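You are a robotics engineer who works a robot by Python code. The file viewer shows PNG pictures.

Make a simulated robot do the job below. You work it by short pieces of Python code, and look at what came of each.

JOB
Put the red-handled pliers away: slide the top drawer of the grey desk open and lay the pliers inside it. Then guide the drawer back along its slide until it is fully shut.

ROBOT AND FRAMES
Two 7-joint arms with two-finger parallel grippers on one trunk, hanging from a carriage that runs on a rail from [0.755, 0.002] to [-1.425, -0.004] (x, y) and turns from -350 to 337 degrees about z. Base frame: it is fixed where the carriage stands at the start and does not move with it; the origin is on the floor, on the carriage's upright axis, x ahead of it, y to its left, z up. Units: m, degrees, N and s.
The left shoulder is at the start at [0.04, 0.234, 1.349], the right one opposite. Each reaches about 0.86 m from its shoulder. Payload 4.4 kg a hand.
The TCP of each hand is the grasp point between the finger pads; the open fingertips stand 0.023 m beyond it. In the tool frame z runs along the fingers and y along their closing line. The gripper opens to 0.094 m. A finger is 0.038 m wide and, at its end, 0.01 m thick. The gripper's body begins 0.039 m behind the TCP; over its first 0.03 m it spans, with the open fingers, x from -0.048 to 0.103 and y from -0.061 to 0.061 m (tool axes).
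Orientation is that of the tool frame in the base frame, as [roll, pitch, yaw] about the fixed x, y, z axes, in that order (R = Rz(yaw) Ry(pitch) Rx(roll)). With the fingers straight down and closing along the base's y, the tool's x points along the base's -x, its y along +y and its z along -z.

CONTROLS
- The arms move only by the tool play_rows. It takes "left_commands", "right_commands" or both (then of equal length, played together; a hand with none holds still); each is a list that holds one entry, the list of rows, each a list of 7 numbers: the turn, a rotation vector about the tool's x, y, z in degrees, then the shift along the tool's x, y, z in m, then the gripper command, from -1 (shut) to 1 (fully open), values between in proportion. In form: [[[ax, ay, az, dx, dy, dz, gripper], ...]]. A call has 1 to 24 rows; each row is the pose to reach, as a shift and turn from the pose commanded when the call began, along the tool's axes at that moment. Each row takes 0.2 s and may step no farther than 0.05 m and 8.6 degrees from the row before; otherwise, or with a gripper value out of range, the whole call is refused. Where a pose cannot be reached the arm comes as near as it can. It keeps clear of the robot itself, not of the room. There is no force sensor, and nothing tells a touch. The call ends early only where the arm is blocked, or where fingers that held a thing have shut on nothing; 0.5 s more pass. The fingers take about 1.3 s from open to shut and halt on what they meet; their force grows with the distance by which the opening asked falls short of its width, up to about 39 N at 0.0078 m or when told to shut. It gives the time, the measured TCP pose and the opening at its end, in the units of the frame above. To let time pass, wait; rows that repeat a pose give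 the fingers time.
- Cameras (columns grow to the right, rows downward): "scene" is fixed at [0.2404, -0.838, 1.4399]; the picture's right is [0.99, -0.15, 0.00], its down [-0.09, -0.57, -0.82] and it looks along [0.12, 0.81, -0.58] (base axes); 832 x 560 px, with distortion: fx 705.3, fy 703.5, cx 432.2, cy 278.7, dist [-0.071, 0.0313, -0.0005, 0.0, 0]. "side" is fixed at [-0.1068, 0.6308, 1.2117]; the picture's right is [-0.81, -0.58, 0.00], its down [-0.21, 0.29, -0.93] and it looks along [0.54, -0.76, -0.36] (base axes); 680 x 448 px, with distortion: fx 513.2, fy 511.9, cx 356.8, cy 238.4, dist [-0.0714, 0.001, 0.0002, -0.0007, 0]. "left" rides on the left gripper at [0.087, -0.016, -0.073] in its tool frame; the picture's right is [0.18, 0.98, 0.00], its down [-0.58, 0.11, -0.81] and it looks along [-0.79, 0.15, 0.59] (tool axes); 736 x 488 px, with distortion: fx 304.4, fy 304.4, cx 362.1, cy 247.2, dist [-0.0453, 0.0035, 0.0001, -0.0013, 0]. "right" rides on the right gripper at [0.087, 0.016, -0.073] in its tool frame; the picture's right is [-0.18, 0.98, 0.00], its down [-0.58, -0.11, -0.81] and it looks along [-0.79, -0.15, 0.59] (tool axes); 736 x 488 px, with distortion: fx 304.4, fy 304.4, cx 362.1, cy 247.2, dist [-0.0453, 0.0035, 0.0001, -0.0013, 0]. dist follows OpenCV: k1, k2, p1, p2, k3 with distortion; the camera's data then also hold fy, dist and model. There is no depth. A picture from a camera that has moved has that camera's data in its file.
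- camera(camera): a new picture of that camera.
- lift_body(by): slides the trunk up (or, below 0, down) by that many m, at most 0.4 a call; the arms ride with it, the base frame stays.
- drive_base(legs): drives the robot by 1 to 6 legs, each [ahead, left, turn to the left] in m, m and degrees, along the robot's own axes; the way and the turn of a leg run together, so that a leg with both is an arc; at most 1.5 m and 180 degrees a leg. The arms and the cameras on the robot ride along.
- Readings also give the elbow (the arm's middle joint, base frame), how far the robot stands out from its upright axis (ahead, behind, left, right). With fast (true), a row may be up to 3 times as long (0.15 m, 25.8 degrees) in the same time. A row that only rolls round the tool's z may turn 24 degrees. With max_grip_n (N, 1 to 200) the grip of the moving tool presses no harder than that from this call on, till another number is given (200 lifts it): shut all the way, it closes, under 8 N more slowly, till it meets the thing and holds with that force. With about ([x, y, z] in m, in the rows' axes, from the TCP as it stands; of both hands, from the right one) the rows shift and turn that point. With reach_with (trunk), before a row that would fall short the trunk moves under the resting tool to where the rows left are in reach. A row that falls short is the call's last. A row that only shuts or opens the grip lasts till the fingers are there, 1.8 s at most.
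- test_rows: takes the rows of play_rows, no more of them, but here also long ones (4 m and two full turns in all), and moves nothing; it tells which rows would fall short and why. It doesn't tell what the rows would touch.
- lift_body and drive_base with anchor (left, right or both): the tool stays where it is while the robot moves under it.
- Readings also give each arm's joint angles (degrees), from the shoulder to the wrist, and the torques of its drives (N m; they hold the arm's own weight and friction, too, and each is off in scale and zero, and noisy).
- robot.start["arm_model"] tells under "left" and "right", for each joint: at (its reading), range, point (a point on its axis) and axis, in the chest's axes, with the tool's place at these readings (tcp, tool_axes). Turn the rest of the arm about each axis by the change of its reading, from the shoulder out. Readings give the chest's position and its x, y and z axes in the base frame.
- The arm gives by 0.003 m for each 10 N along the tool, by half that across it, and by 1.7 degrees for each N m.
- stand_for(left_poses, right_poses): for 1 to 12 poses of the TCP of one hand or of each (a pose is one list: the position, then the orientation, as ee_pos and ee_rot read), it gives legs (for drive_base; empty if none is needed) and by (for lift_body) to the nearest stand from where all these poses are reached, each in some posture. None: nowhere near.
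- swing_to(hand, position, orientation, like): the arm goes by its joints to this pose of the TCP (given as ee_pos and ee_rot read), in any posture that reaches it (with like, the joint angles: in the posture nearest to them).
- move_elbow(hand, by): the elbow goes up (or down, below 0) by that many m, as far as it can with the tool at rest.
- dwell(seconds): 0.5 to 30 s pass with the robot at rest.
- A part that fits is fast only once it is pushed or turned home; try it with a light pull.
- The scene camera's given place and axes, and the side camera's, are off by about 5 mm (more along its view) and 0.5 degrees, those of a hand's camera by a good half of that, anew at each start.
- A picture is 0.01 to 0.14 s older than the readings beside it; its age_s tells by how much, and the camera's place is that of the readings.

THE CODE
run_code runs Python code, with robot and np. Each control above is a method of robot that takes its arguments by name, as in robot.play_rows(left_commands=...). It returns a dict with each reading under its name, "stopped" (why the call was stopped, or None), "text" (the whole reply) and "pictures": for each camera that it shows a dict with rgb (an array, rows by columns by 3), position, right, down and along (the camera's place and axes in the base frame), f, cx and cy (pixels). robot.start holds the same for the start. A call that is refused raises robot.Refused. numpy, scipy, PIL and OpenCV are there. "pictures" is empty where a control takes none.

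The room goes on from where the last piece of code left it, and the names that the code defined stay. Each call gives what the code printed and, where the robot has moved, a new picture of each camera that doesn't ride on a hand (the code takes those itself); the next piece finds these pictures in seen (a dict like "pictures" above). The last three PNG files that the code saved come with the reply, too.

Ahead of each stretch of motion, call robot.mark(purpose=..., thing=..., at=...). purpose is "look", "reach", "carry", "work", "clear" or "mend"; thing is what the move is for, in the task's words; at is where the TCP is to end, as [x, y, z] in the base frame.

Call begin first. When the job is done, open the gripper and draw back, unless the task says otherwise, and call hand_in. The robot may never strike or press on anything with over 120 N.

Request:
begin()

```text
The code runs in /workdir/runs/start0.
time_s: 0.0
left_ee_pos: [0.4863, 0.0628, 0.9599]
left_ee_rot: [179.9, 0.0, -180.0]
left_opening: 0.094
left_joint angles: [21.0, -6.7, -20.7, 92.7, 1.5, -114.7, 22.3]
left_joint torques: [15.48, -6.48, -1.78, 8.54, -0.06, -0.18, -0.12]
left_elbow: [0.2006, 0.1792, 1.0184]
right_ee_pos: [0.4594, -0.3622, 0.9524]
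right_ee_rot: [-180.0, 0.0, 180.0]
right_opening: 0.0939
right_joint angles: [16.1, 38.9, -19.0, 100.6, 42.4, -101.6, 21.8]
right_joint torques: [13.41, 8.21, 5.82, 7.56, 0.2, 0.05, -0.01]
right_elbow: [0.1501, -0.463, 1.0684]
trunk travel left (down, up): [-0.486, 0.284]
robot x, y, heading: [0.0007, -0.002, -0.0]
stands out: [0.538, 0.094, 0.298, 0.543]
chest position: [0.0008, -0.0003, 1.3493]
chest axes: [[1.0, 0.0, 0.0], [0.0, 1.0, 0.0], [0.0, 0.0, 1.0]]
at 0 s; pictures: scene, side
```

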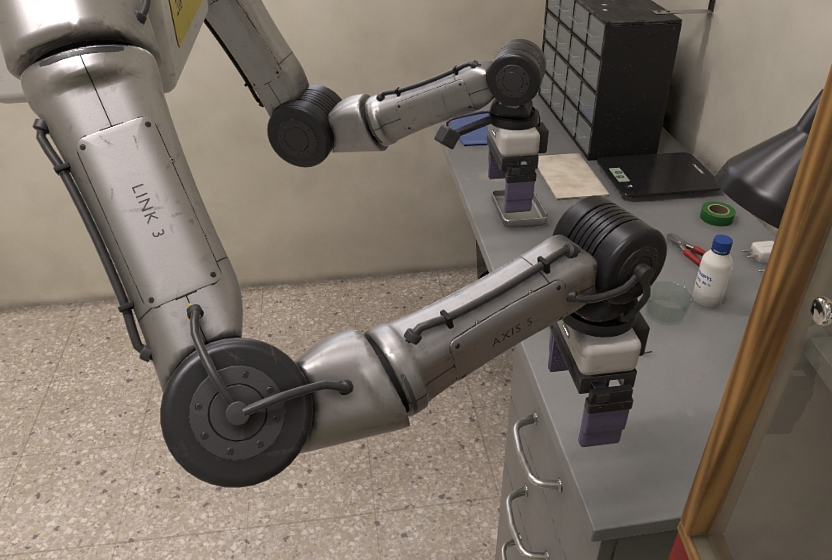

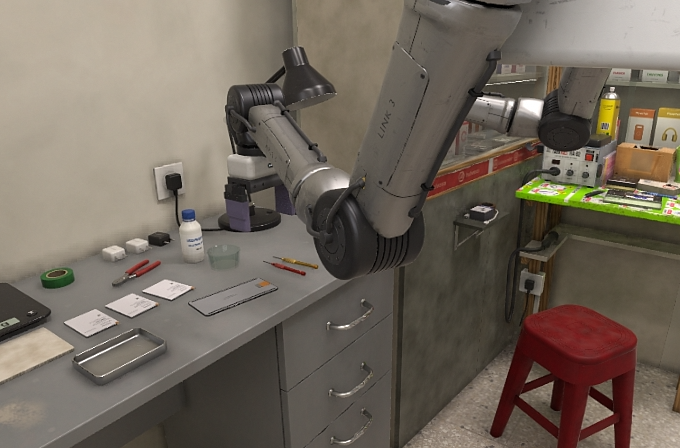

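```python
from PIL import Image
import cv2, json
print(robot.start.keys())
print(robot.start['arm_model'])
P={}
for c in ['scene','side','left','right']:
    r=robot.camera(camera=c)
    P[c]=r['pictures'][c]
    print(c,{k:v for k,v in P[c].items() if k!='rgb'})
    Image.fromarray(P[c]['rgb']).save(f'{c}0.png')
Image.fromarray(P['scene']['rgb']).resize((1664,1120),Image.LANCZOS).save('scene0b.png')
Image.fromarray(P['left']['rgb']).resize((1472,976),Image.LANCZOS).save('left0b.png')
Image.fromarray(P['right']['rgb']).resize((1472,976),Image.LANCZOS).save('right0b.png')
```

```text
dict_keys(['stopped', 'text', 'time_s', 'left_ee_pos', 'left_ee_rot', 'left_opening', 'left_joint angles', 'left_joint torques', 'left_elbow', 'right_ee_pos', 'right_ee_rot', 'right_opening', 'right_joint angles', 'right_joint torques', 'right_elbow', 'trunk travel left (down, up)', 'robot x, y, heading', 'stands out', 'chest position', 'chest axes', 'pictures', 'arm_model'])
{'left': {'at': [20.99, -6.74, -20.67, 92.72, 1.5, -114.68, 22.28], 'range': [[-66.0, 170.0], [-23.0, 147.0], [-147.0, 147.0], [2.0, 144.0], [-164.0, 164.0], [-115.0, 115.0], [-172.0, 172.0]], 'point': [[0.04, 0.1614, 0.0], [0.04, 0.2344, 0.0], [0.08, 0.2212, -0.1041], [0.2001, 0.1794, -0.3355], [0.3, 0.1393, -0.3204], [0.4862, 0.0631, -0.2281], [0.4862, 0.0631, -0.2831]], 'axis': [[0.0, -1.0, 0.0], [0.9336, 0.0, 0.3582], [-0.3557, 0.1174, 0.9272], [-0.3689, -0.9292, -0.0238], [-0.8409, 0.3445, -0.4174], [-0.3791, -0.9253, 0.0], [0.0002, -0.0001, 1.0]], 'slides': [False, False, False, False, False, False, False], 'tcp': [0.4861, 0.0631, -0.3901], 'tool_axes': [[-1.0, -0.0001, 0.0002], [-0.0001, 1.0, 0.0001], [-0.0002, 0.0001, -1.0]]}, 'right': {'at': [16.09, 38.93, -18.97, 100.55, 42.4, -101.62, 21.8], 'range': [[-66.0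, 170.0], [-23.0, 147.0], [-147.0, 147.0], [2.0, 144.0], [-164.0, 164.0], [-115.0, 115.0], [-172.0, 172.0]], 'point': [[0.04, -0.1614, 0.0], [0.04, -0.2343, 0.0], [0.0642, -0.305, -0.084], [0.1509, -0.4618, -0.2778], [0.2578, -0.4418, -0.2794], [0.4591, -0.3613, -0.2348], [0.4591, -0.3613, -0.2898]], 'axis': [[0.0, -1.0, 0.0], [-0.9608, 0.0, -0.2771], [0.2156, -0.6284, -0.7474], [0.1477, -0.7356, 0.6611], [0.9095, 0.3637, 0.2015], [0.3712, -0.9286, 0.0008], [0.0003, -0.0007, -1.0]], 'slides': [False, False, False, False, False, False, False], 'tcp': [0.4591, -0.3614, -0.3968], 'tool_axes': [[-1.0, 0.0002, -0.0003], [0.0002, 1.0, -0.0007], [0.0003, -0.0007, -1.0]]}}
scene {'position': array([ 0.2404, -0.838 ,  1.4399]), 'right': array([ 0.9884, -0.1521,  0.    ]), 'down': array([-0.088 , -0.572 , -0.8155]), 'along': array([ 0.1241,  0.806 , -0.5787]), 'f': 705.3, 'cx': 432.2, 'cy': 278.7, 'fy': 703.5, 'dist': array([-0.071 ,  0.0313, -0.0005,  0.    ,  0.    ]), 'model': 'radial', 'age_s': 0.065}
side {'position': array([-0.1068,  0.6308,  1.2117]), 'right': array([-0.8149, -0.5797,  0.    ]), 'down': array([-0.2059,  0.2895, -0.9348]), 'along': array([ 0.5418, -0.7617, -0.3553]), 'f': 513.2, 'cx': 356.8, 'cy': 238.4, 'fy': 511.9, 'dist': array([-0.0714,  0.001 ,  0.0002, -0.0007,  0.    ]), 'model': 'radial', 'age_s': 0.082}
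left {'position': array([0.3978, 0.0472, 1.0315]), 'right': array([-1.843e-01,  9.829e-01,  5.000e-04]), 'down': array([0.5809, 0.1085, 0.8068]), 'along': array([ 0.7929,  0.1489, -0.5909]), 'f': 304.4, 'cx': 362.1, 'cy': 247.2, 'fy': 304.4, 'dist': array([-0.0453,  0.0035,  0.0001, -0.0013,  0.    ]), 'model': 'radial', 'age_s': 0.044}
right {'position': array([ 0.3715, -0.3467,  1.024 ]), 'right': array([ 0.185 ,  0.9828, -0.0017]), 'down': array([ 0.5815, -0.1081,  0.8064]), 'along': array([ 0.7923, -0.1501, -0.5915]), 'f': 304.4, 'cx': 362.1, 'cy': 247.2, 'fy': 304.4, 'dist': array([-0.0453,  0.0035,  0.0001, -0.0013,  0.    ]), 'model': 'radial', 'age_s': 0.026}
at 0 s; pictures: scene0b.png, left0b.png, right0b.png
```

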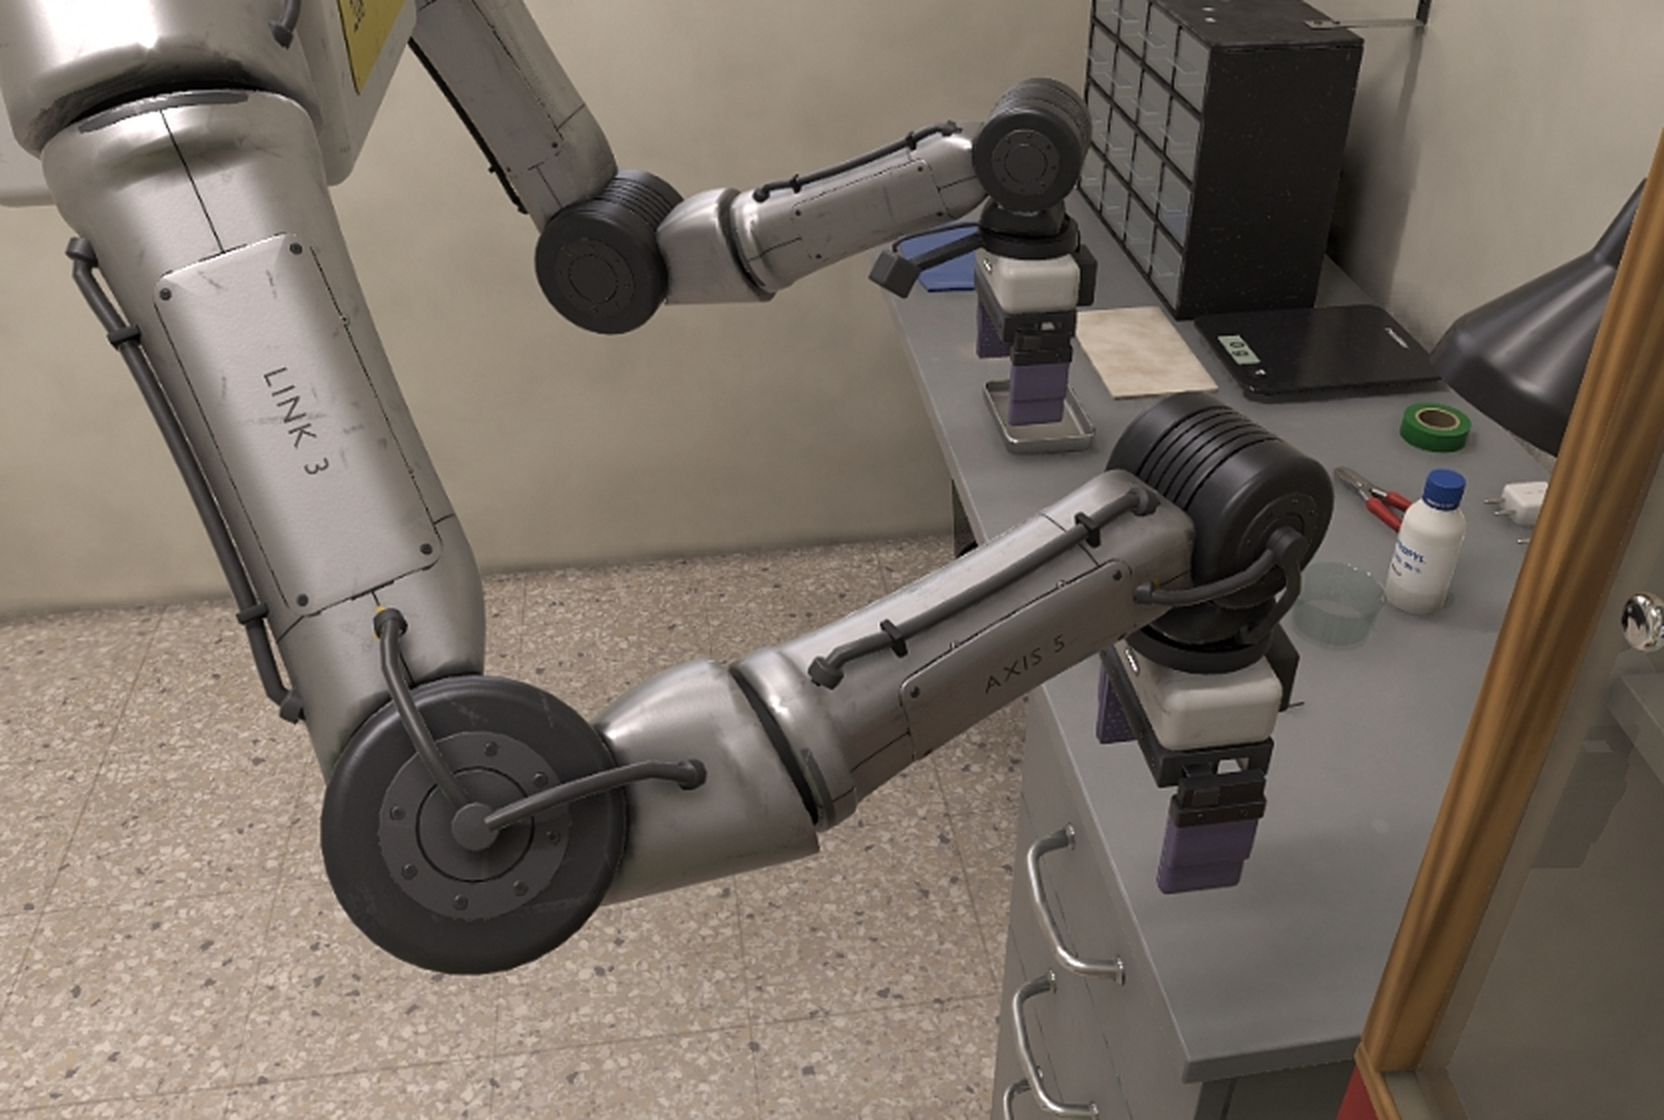

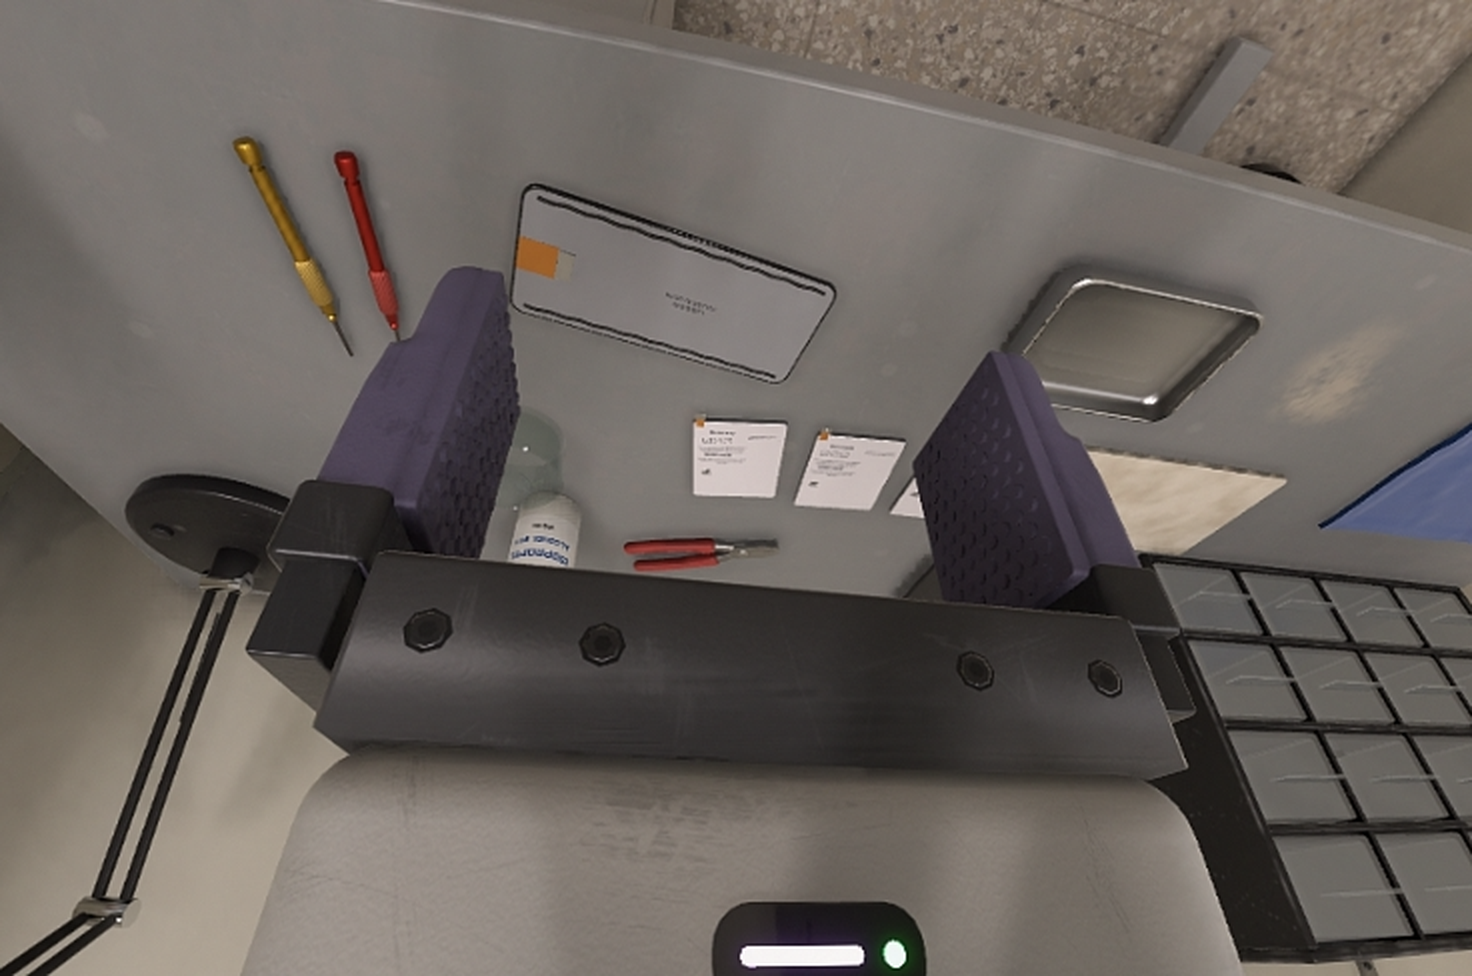

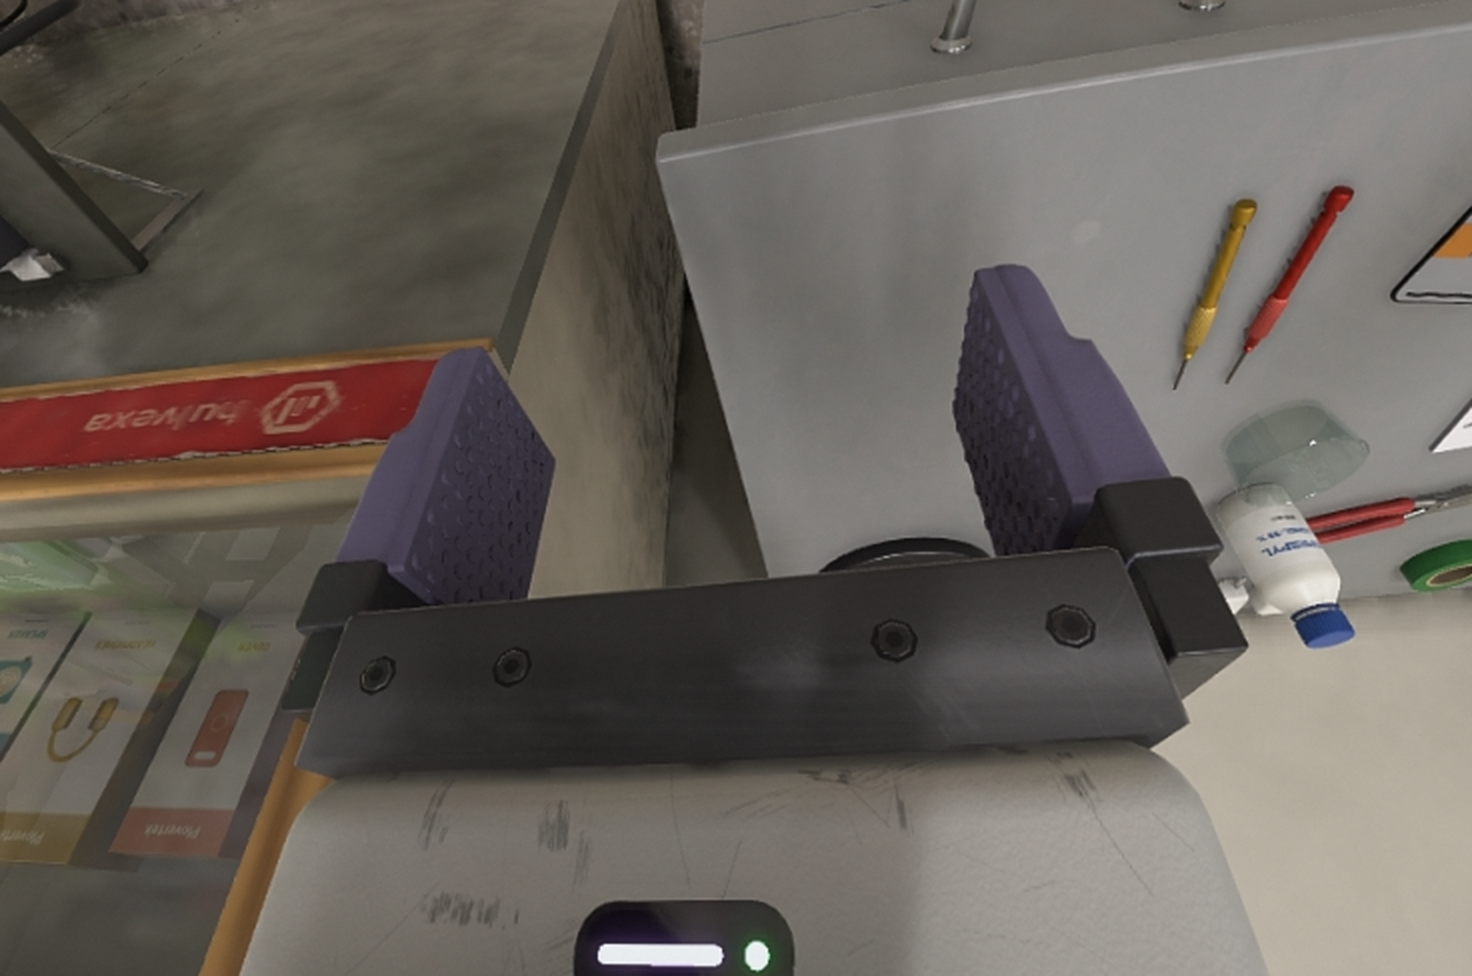

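```python
from scipy.spatial.transform import Rotation as Rot
def K(p): return np.array([[p['f'],0,p['cx']],[0,p.get('fy',p['f']),p['cy']],[0,0,1.]])
def Rc(p): 
    M=np.array([p['right'],p['down'],p['along']]).T
    u,s,v=np.linalg.svd(M); return u@v
def ray(p,uv):
    n=cv2.undistortPointsIter(np.array([[uv]],float),K(p),np.array(p['dist'],float),None,None,(3,100,1e-9))[0,0]
    d=Rc(p)@np.array([n[0],n[1],1]); return np.array(p['position'],float),d/np.linalg.norm(d)
def proj(p,X):
    X=np.atleast_2d(np.array(X,float)); Y=(X-np.array(p['position']))@Rc(p)
    return cv2.projectPoints(Y,np.zeros(3),np.zeros(3),K(p),np.array(p['dist'],float))[0][:,0]
def tri(*obs):
    A=np.zeros((3,3));b=np.zeros(3);rs=[]
    for p,uv in obs:
        o,d=ray(p,uv);M=np.eye(3)-np.outer(d,d);A+=M;b+=M@o;rs.append((o,M))
    X=np.linalg.solve(A,b)
    return X.round(4),[round(float(np.linalg.norm(M@(X-o))),4) for o,M in rs]
def onplane(p,uv,val,ax=2):
    o,d=ray(p,uv); return (o+d*(val-o[ax])/d[ax]).round(4)
from PIL import ImageDraw
def crop(p,box,s,name,step=20,pts=None):
    im=Image.fromarray(p['rgb']).crop(box).resize(((box[2]-box[0])*s,(box[3]-box[1])*s),Image.BICUBIC)
    d=ImageDraw.Draw(im)
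    for x in range((box[0]//step+1)*step,box[2],step):
        X=(x-box[0]+.5)*s; d.line([(X,0),(X,8)],fill='yellow'); d.text((X+2,8),str(x),fill='yellow')
        for y in range((box[1]//step+1)*step,box[3],step):
            Y=(y-box[1]+.5)*s; d.ellipse([X-1,Y-1,X+1,Y+1],fill='cyan')
    for y in range((box[1]//step+1)*step,box[3],step):
        Y=(y-box[1]+.5)*s; d.line([(0,Y),(8,Y)],fill='yellow'); d.text((10,Y-5),str(y),fill='yellow')
    if pts is not None:
        for u,v in pts:
            X=(u-box[0]+.5)*s;Y=(v-box[1]+.5)*s; d.ellipse([X-3,Y-3,X+3,Y+3],outline='lime')
    im.save(name)
crop(P['scene'],(480,380,700,560),6,'a.png')
crop(P['side'],(250,240,430,448),6,'b.png')
crop(P['side'],(20,190,340,400),4,'c.png')
```

```text
at 0 s; pictures: a.png, b.png, c.png
```

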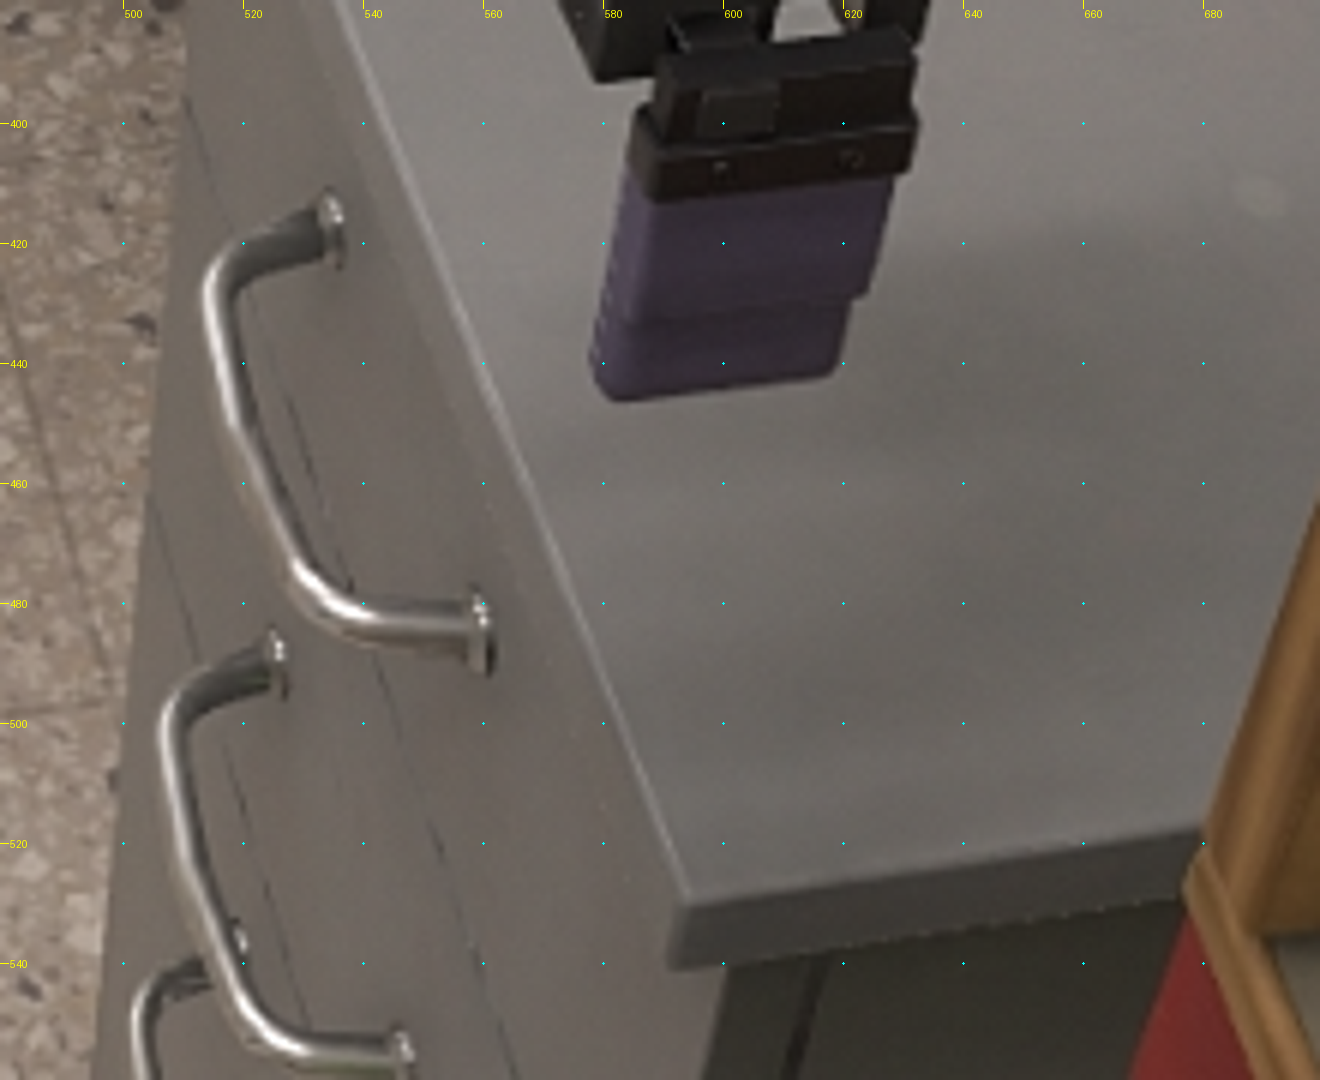

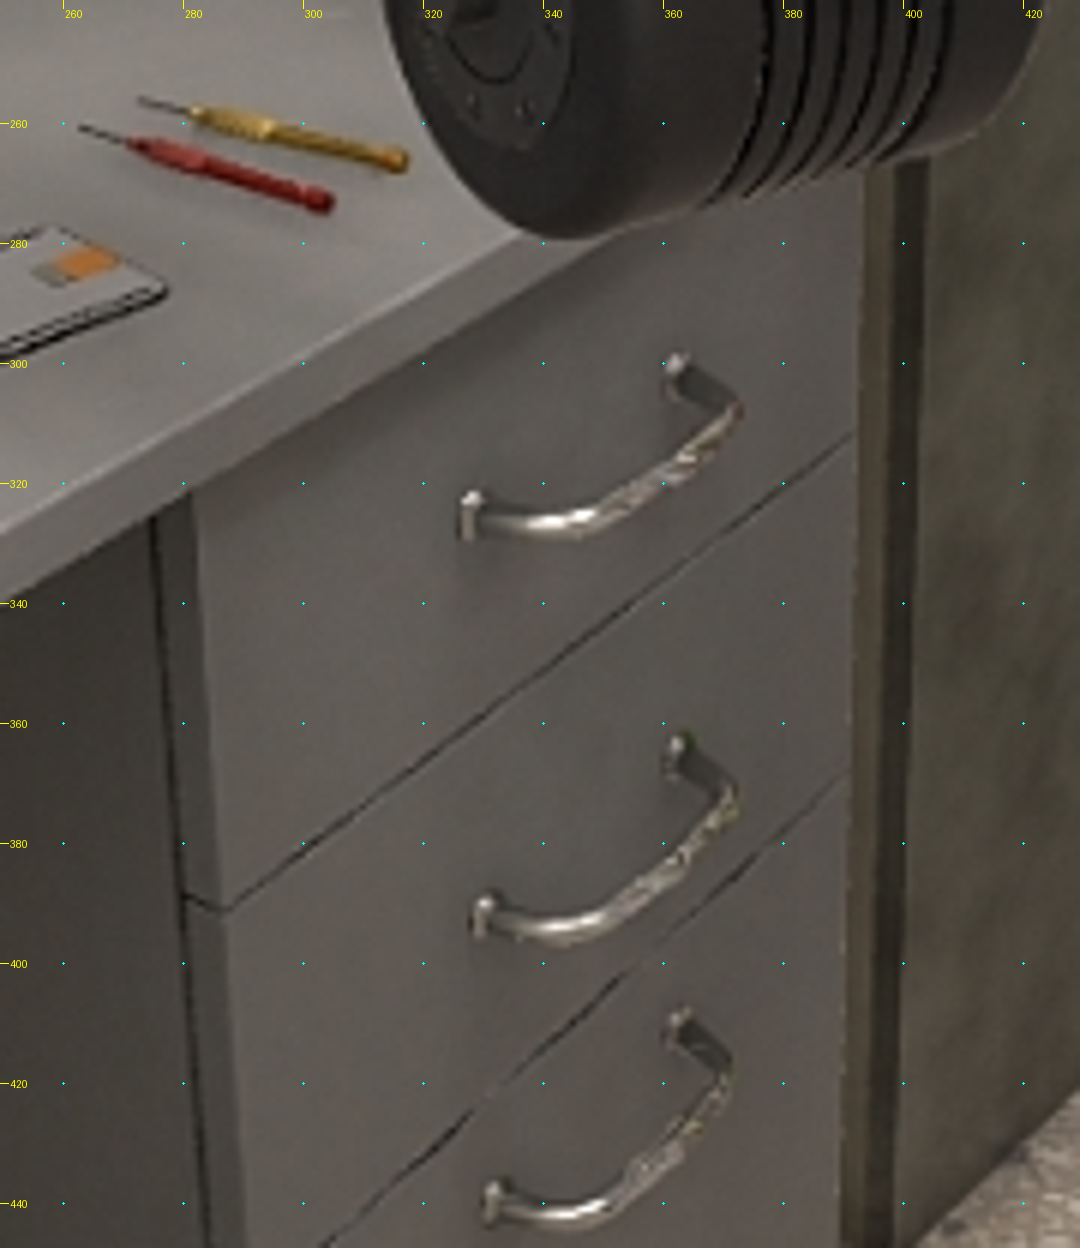

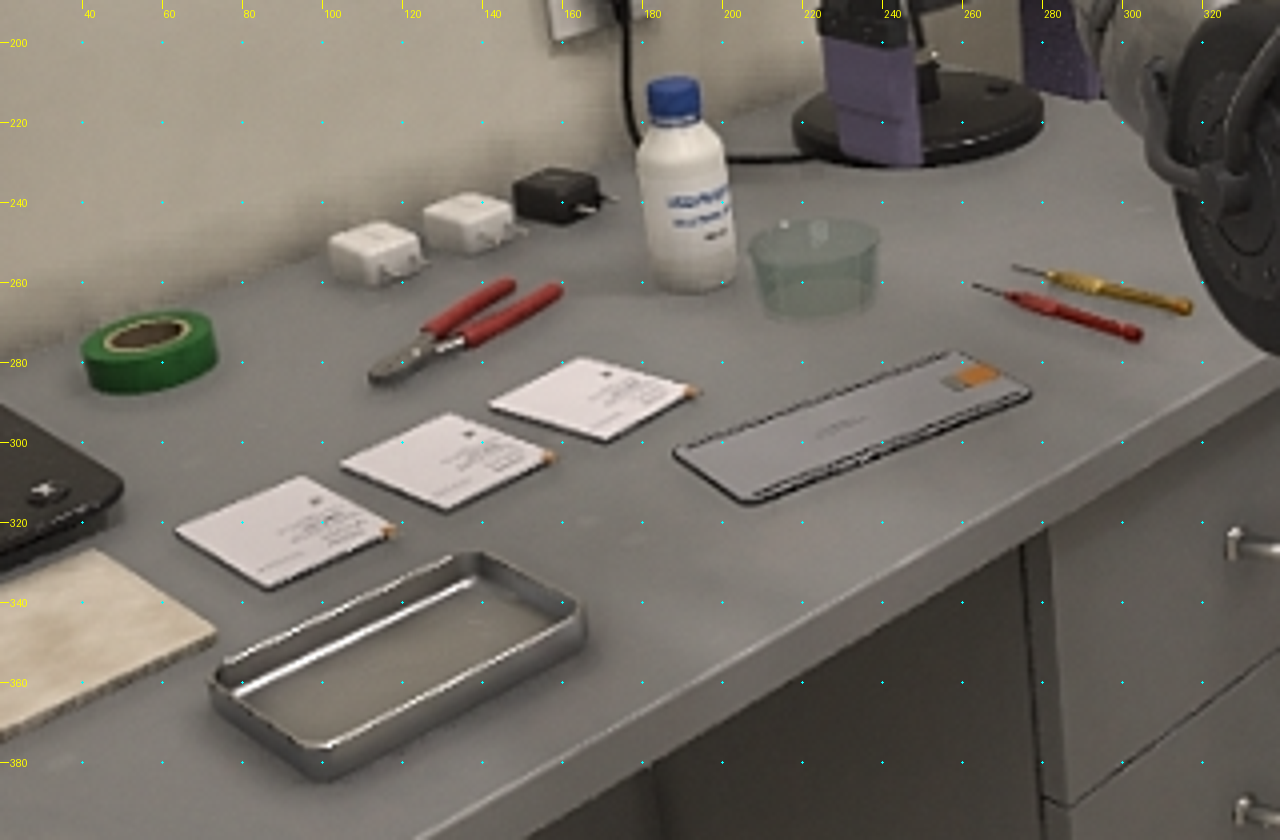

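```python
sc,sd,L0,R0=P['scene'],P['side'],P['left'],P['right']
h=lambda x,y:((x+.5)/2-.5,(y+.5)/2-.5)
print('foot +y',tri((sc,(534.5,417.5)),(sd,(327.5,325))), tri((sc,(534.5,417.5)),(sd,(327.5,325)),(R0,h(1202,3))))
print('foot -y',tri((sc,(559.5,485)),(sd,(362,301.5))), tri((sc,(559.5,485)),(sd,(362,301.5)),(R0,h(951,44))))
print('foot2 +y',tri((sc,(525.5,490)),(sd,(330,392))))
print('foot2 -y',tri((sc,(546,557)),(sd,(362,365))))
print('desk corner',tri((sc,(594,530)),(R0,h(660,160))))
print('red screwdriver end',tri((sd,(303,273)),(L0,h(345,160)),(R0,h(1340,193))))
print('yellow end',tri((sd,(316,266)),(L0,h(245,146)),(R0,h(1244,207))))
print('yellow tip',tri((sd,(272.5,256)),(L0,h(352,355)),(R0,h(1175,388))))
print('pliers tip',tri((sd,(112,284)),(L0,h(778,547)),(sc,h(1337,470))))
print('bottle cap',tri((sd,(188,211)),(R0,h(1328,635)),(sc,h(1446,478))))
crop(L0,(240,190,480,310),6,'a.png')
crop(sc,(640,190,790,330),8,'b.png')
crop(R0,(590,190,736,330),8,'c.png')
```

```text
foot +y (array([ 0.5071, -0.1198,  0.6449]), [0.0024, 0.0024]) (array([ 0.5059, -0.12  ,  0.6445]), [0.0036, 0.0012, 0.0025])
foot -y (array([ 0.5071, -0.2498,  0.6462]), [0.0024, 0.0024]) (array([ 0.5054, -0.2494,  0.646 ]), [0.0039, 0.001, 0.003])
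foot2 +y (array([ 0.5063, -0.1198,  0.469 ]), [0.0037, 0.0037])
foot2 -y (array([ 0.5057, -0.2483,  0.47  ]), [0.0029, 0.0029])
desk corner (array([ 0.4898, -0.3971,  0.7553]), [0.0025, 0.0025])
red screwdriver end (array([ 0.5484, -0.0958,  0.7619]), [0.003, 0.0029, 0.0017])
yellow end (array([ 0.5487, -0.1381,  0.7622]), [0.0033, 0.0035, 0.0015])
yellow tip (array([ 0.666 , -0.1255,  0.7619]), [0.0029, 0.0033, 0.0013])
pliers tip (array([0.8276, 0.1711, 0.7644]), [0.0024, 0.0044, 0.0043])
bottle cap (array([ 0.8094, -0.0184,  0.8734]), [0.002, 0.004, 0.0051])
at 0 s; pictures: a.png, b.png, c.png
```

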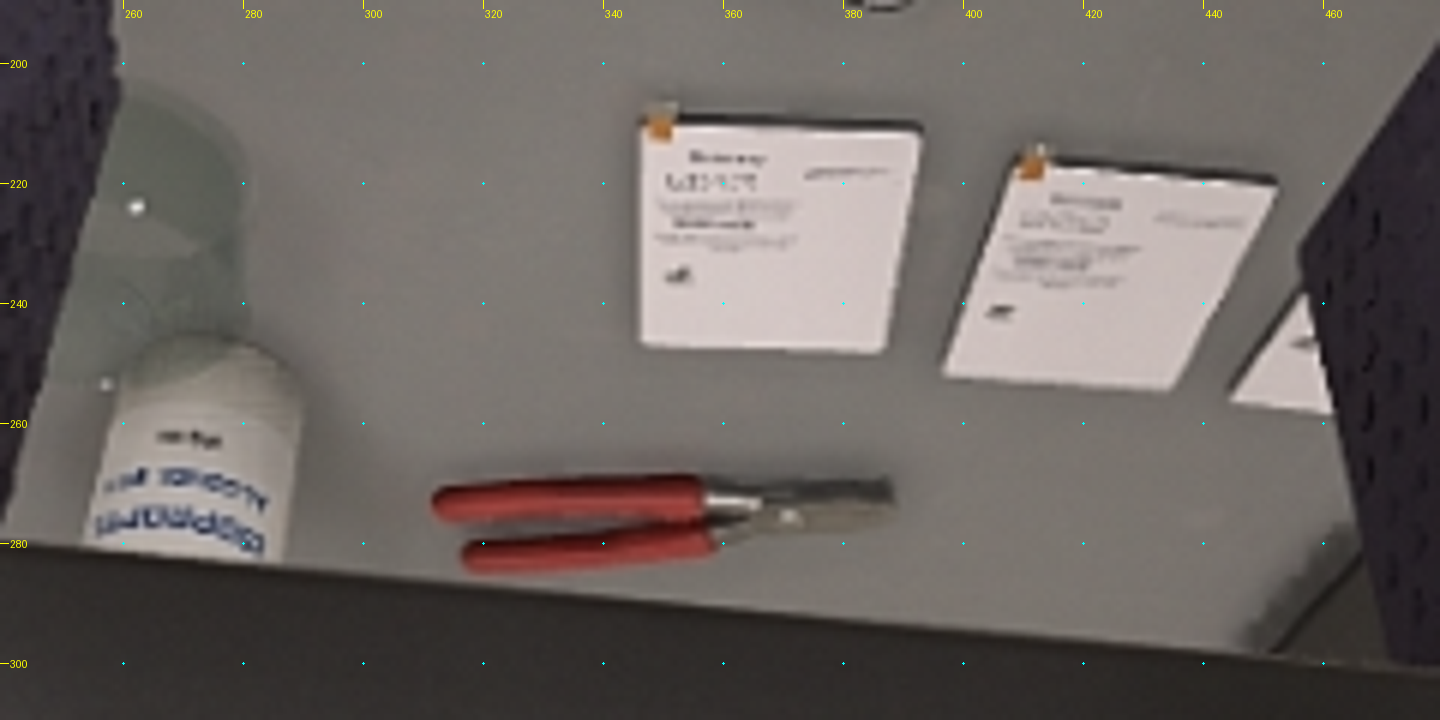

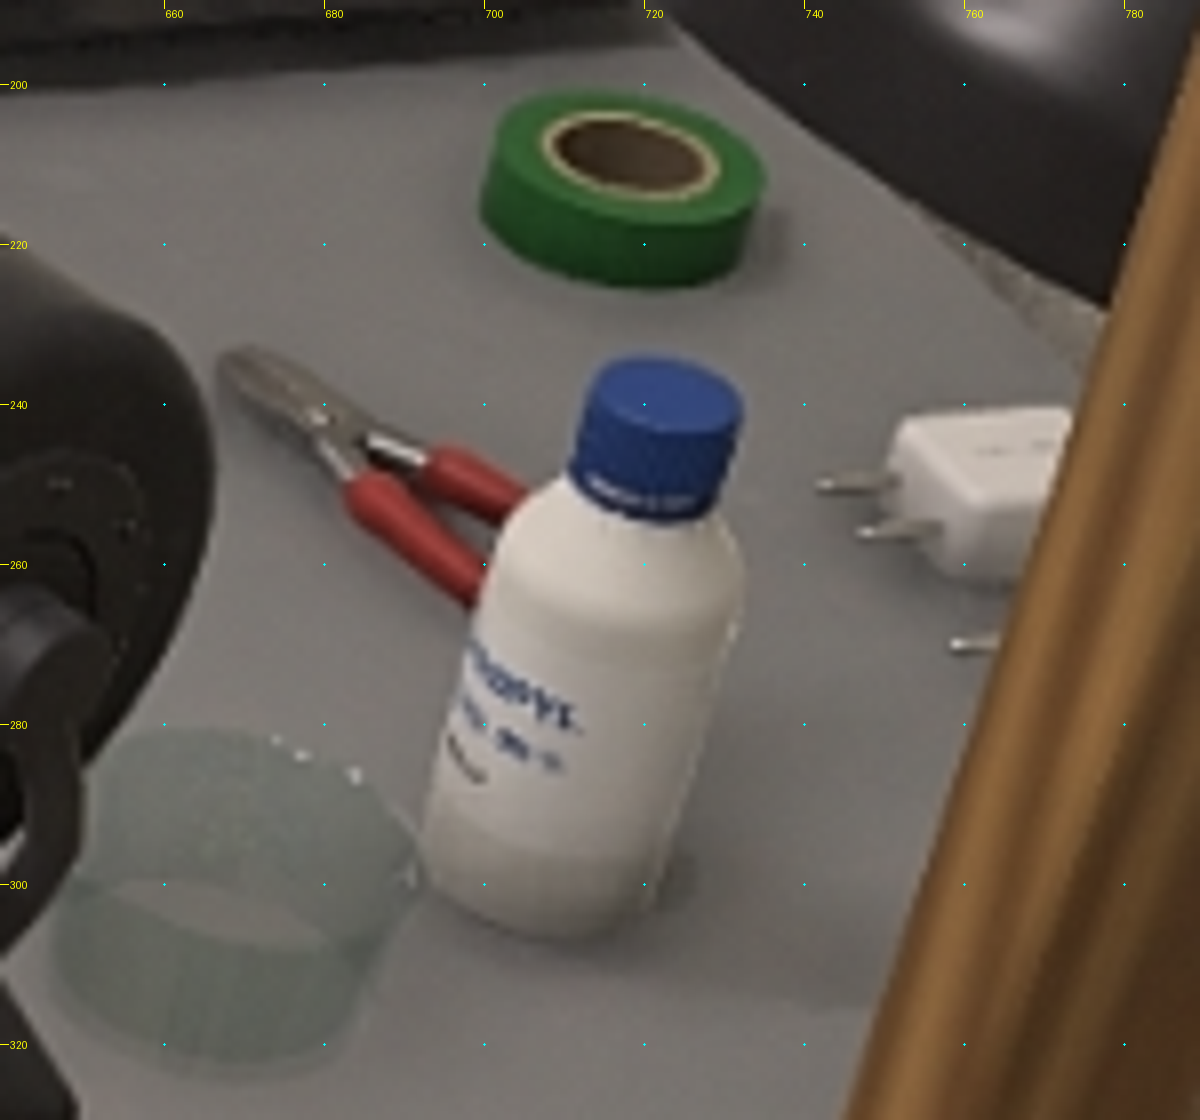

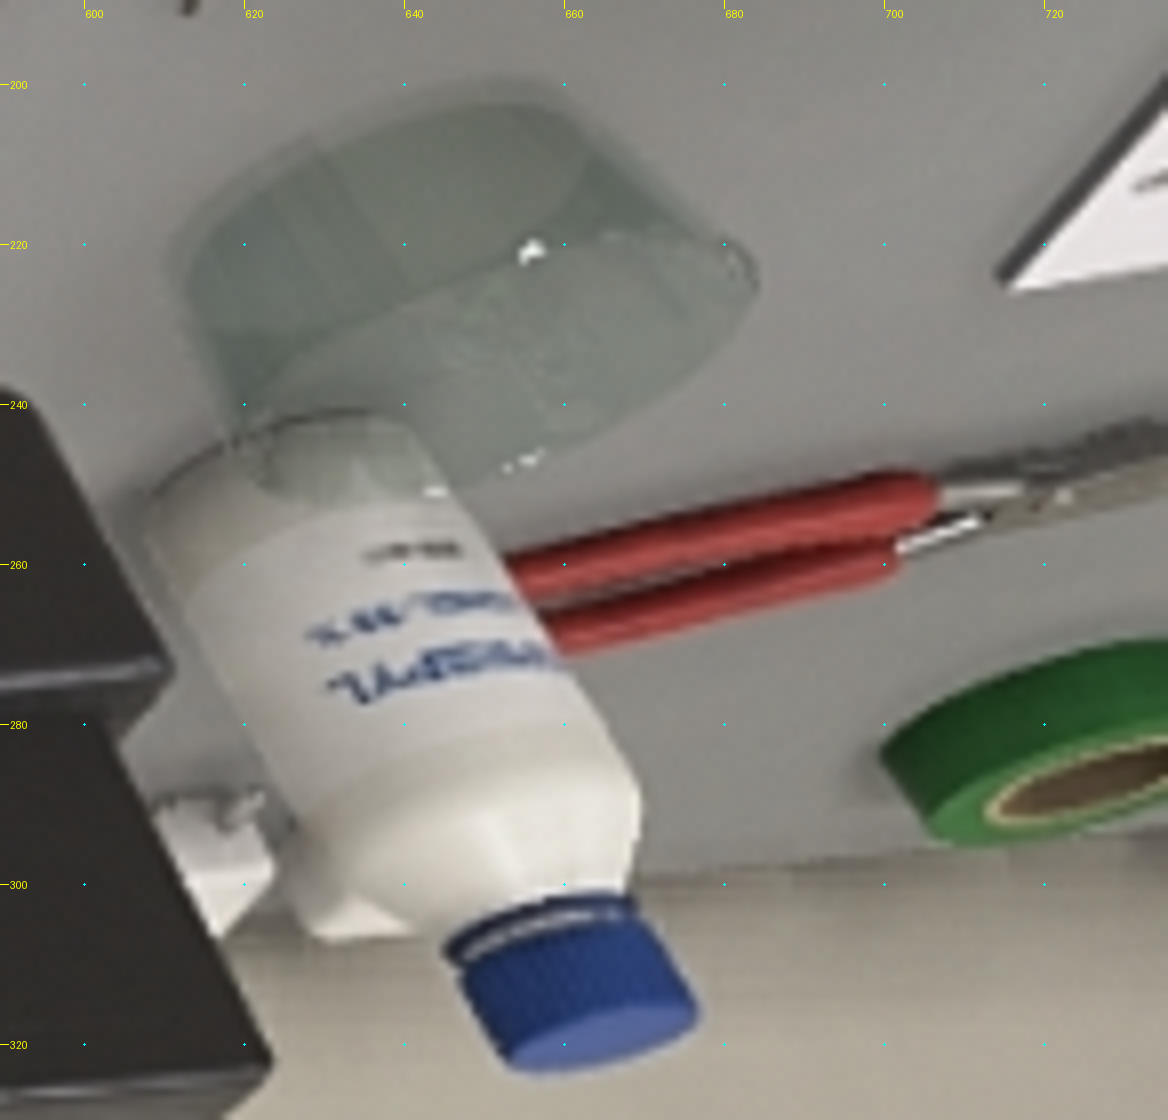

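```python
from scipy.optimize import least_squares
obs={
'pivot':dict(scene=(679.5,242),left=(371,275.5),right=(722.5,251.5),side=(123,277.5)),
'nh0':dict(scene=(684.5,250.5),left=(356.5,272.3),right=(705.5,251.5),side=(136.5,274)),
'fh0':dict(scene=(693.5,247.5),left=(358.3,279),right=(701,258.5),side=(126,272)),
'nh1':dict(left=(312.5,273.5),side=(159.5,262)),
'fh1':dict(left=(317.5,282.3),side=(147.5,260.5)),
'tip':dict(left=(388.5,274),side=(112,283),scene=(668,233.5)),
'cap':dict(scene=(722.5,238.5),right=(665,319.5),side=(187.7,210.3)),
'b1':dict(left=(346.3,247),side=(164.5,279),right=(715,225.7)),
'b2':dict(left=(387,248),side=(141.7,290.7)),
'b3':dict(left=(393,211.3),side=(170.5,299.3)),
'b4':dict(left=(396.7,252),side=(131.5,293)),
'b5':dict(left=(434.5,254.3),side=(104.7,305.3)),
'b6':dict(left=(452.3,220.3),side=(131,316.5)),
'tape':dict(scene=(718.3,208.7),side=(56,273)),
'f1':dict(scene=(534.5,417.5),side=(327.5,325),right=h(1202,3)),
'f2':dict(scene=(559.5,485),side=(362,301.5),right=h(951,44)),
'g1':dict(scene=(525.5,490),side=(330,392)),
'corner':dict(scene=(594,530),right=h(660,160)),
'rs':dict(side=(303,273),left=h(345,160),right=h(1340,193)),
'ys':dict(side=(316,266),left=h(245,146),right=h(1244,207)),
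'yt':dict(side=(272.5,256),left=h(352,355),right=h(1175,388)),
}
def adj(p,x):
    q=dict(p); R=Rot.from_rotvec(x[:3]).as_matrix()@Rc(p)
    q['right'],q['down'],q['along']=R.T; q['position']=np.array(p['position'])+x[3:]; return q
cams=['scene','side','left','right']; names=list(obs)
X0=np.array([tri(*[(P[c],uv) for c,uv in obs[n].items()])[0] for n in names])
sig={'scene':(.005,.004),'side':(.005,.004),'left':(.003,.002),'right':(.003,.002)}
def res(x):
    C={c:adj(P[c],x[6*i:6*i+6]) for i,c in enumerate(cams)}; X=x[24:].reshape(-1,3); r=[]
    for i,c in enumerate(cams): r+=list(x[6*i:6*i+3]/sig[c][0])+list(x[6*i+3:6*i+6]/sig[c][1])
    for n,Xi in zip(names,X):
        for c,uv in obs[n].items(): r+=list((proj(C[c],Xi)[0]-uv)/0.7)
    return np.array(r)
s=least_squares(res,np.r_[np.zeros(24),X0.ravel()],loss='soft_l1',x_scale=0.01)
CX={c:s.x[6*i:6*i+6] for i,c in enumerate(cams)}
C={c:adj(P[c],CX[c]) for c in cams}
for c in cams: print(c,np.degrees(CX[c][:3]).round(2),CX[c][3:].round(4))
PT=dict(zip(names,s.x[24:].reshape(-1,3)))
for n in names: print(n,PT[n].round(4))
print(np.sqrt(np.mean(s.fun[24:]**2))*.7)
zh=(PT['f1'][2]+PT['f2'][2])/2
for uv in [(520,422),(516,428),(516.5,440),(519,450),(524,463),(530,475),(537,482),(548,484)]: print('bar sc',onplane(C['scene'],uv,zh))
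for uv in [(340,327),(347,326),(354,322),(362,317),(368,312),(372,307)]: print('bar sd',onplane(C['side'],uv,zh))
xf=PT['f1'][0]
for uv in [(282,322),(286.5,391),(391.5,311.5)]: print('front',onplane(C['side'],uv,xf,0))
print('front scene', onplane(C['scene'],(600,541),xf,0))
zt=PT['corner'][2]
for c,uv in [('right',h(1000,92)),('right',h(1460,27)),('left',h(420,8)),('left',h(900,108)),('left',h(1460,250)),('scene',(535.5,380)),('scene',h(955,470)),('side',(336,278)),('side',(124,399))]: print('edge',c,onplane(C[c],uv,zt))
print('cabinet corner',tri((C['scene'],(678,524)),(C['right'],h(490,455))))
crop(sd,(200,20,400,250),5,'a.png')
crop(sd,(380,100,680,448),3,'b.png')
```

```text
scene [-0.08  0.17  0.17] [-0.0011 -0.0004 -0.0009]
side [ 0.29 -0.12 -0.02] [-0.0015  0.0015 -0.0004]
left [-0.08  0.01  0.  ] [ 0.0004 -0.0016  0.0005]
right [ 0.01  0.01 -0.03] [ 0.0002  0.0012 -0.0001]
pivot [0.8333 0.1428 0.7649]
nh0 [0.8299 0.1157 0.7637]
fh0 [0.8523 0.1238 0.7632]
nh1 [0.8507 0.0441 0.7611]
fh1 [0.8808 0.0546 0.7606]
tip [0.8246 0.1715 0.7651]
cap [ 0.8076 -0.0166  0.8731]
b1 [0.767  0.0901 0.7595]
b2 [0.756  0.1507 0.7609]
b3 [0.678  0.1389 0.7598]
b4 [0.7639 0.1681 0.7606]
b5 [0.7584 0.2277 0.761 ]
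b6 [0.6791 0.2221 0.7606]
tape [0.9488 0.226  0.7757]
f1 [ 0.5051 -0.1172  0.64  ]
f2 [ 0.5046 -0.2469  0.6407]
g1 [ 0.5043 -0.1167  0.4634]
corner [ 0.4884 -0.3965  0.7523]
rs [ 0.5489 -0.0956  0.7604]
ys [ 0.5494 -0.1377  0.7605]
yt [ 0.667  -0.1251  0.7604]
0.2237959177193674
bar sc [ 0.4802 -0.1228  0.6403]
bar sc [ 0.4712 -0.1337  0.6403]
bar sc [ 0.4661 -0.1571  0.6403]
bar sc [ 0.4651 -0.1763  0.6403]
bar sc [ 0.4662 -0.201   0.6403]
bar sc [ 0.4692 -0.2233  0.6403]
bar sc [ 0.4757 -0.2367  0.6403]
bar sc [ 0.4899 -0.2425  0.6403]
bar sd [ 0.478  -0.1255  0.6403]
bar sd [ 0.4682 -0.1375  0.6403]
bar sd [ 0.4657 -0.1599  0.6403]
bar sd [ 0.4639 -0.1879  0.6403]
bar sd [ 0.4657 -0.2142  0.6403]
bar sd [ 0.4714 -0.2389  0.6403]
front [0.5051 0.0199 0.713 ]
front [0.5051 0.0209 0.5522]
front [ 0.5051 -0.3817  0.5525]
front scene [ 0.5051 -0.386   0.7116]
edge right [ 0.4862 -0.2545  0.7523]
edge right [ 0.4877 -0.0785  0.7523]
edge left [ 0.4879 -0.055   0.7523]
edge left [0.4885 0.1376 0.7523]
edge left [0.4863 0.4571 0.7523]
edge scene [ 0.4874 -0.1493  0.7523]
edge scene [0.4839 0.2402 0.7523]
edge side [ 0.489  -0.1294  0.7523]
edge side [0.4905 0.3541 0.7523]
cabinet corner (array([ 0.5331, -0.4735,  0.8657]), [0.0045, 0.0045])
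at 0 s; pictures: a.png, b.png
```

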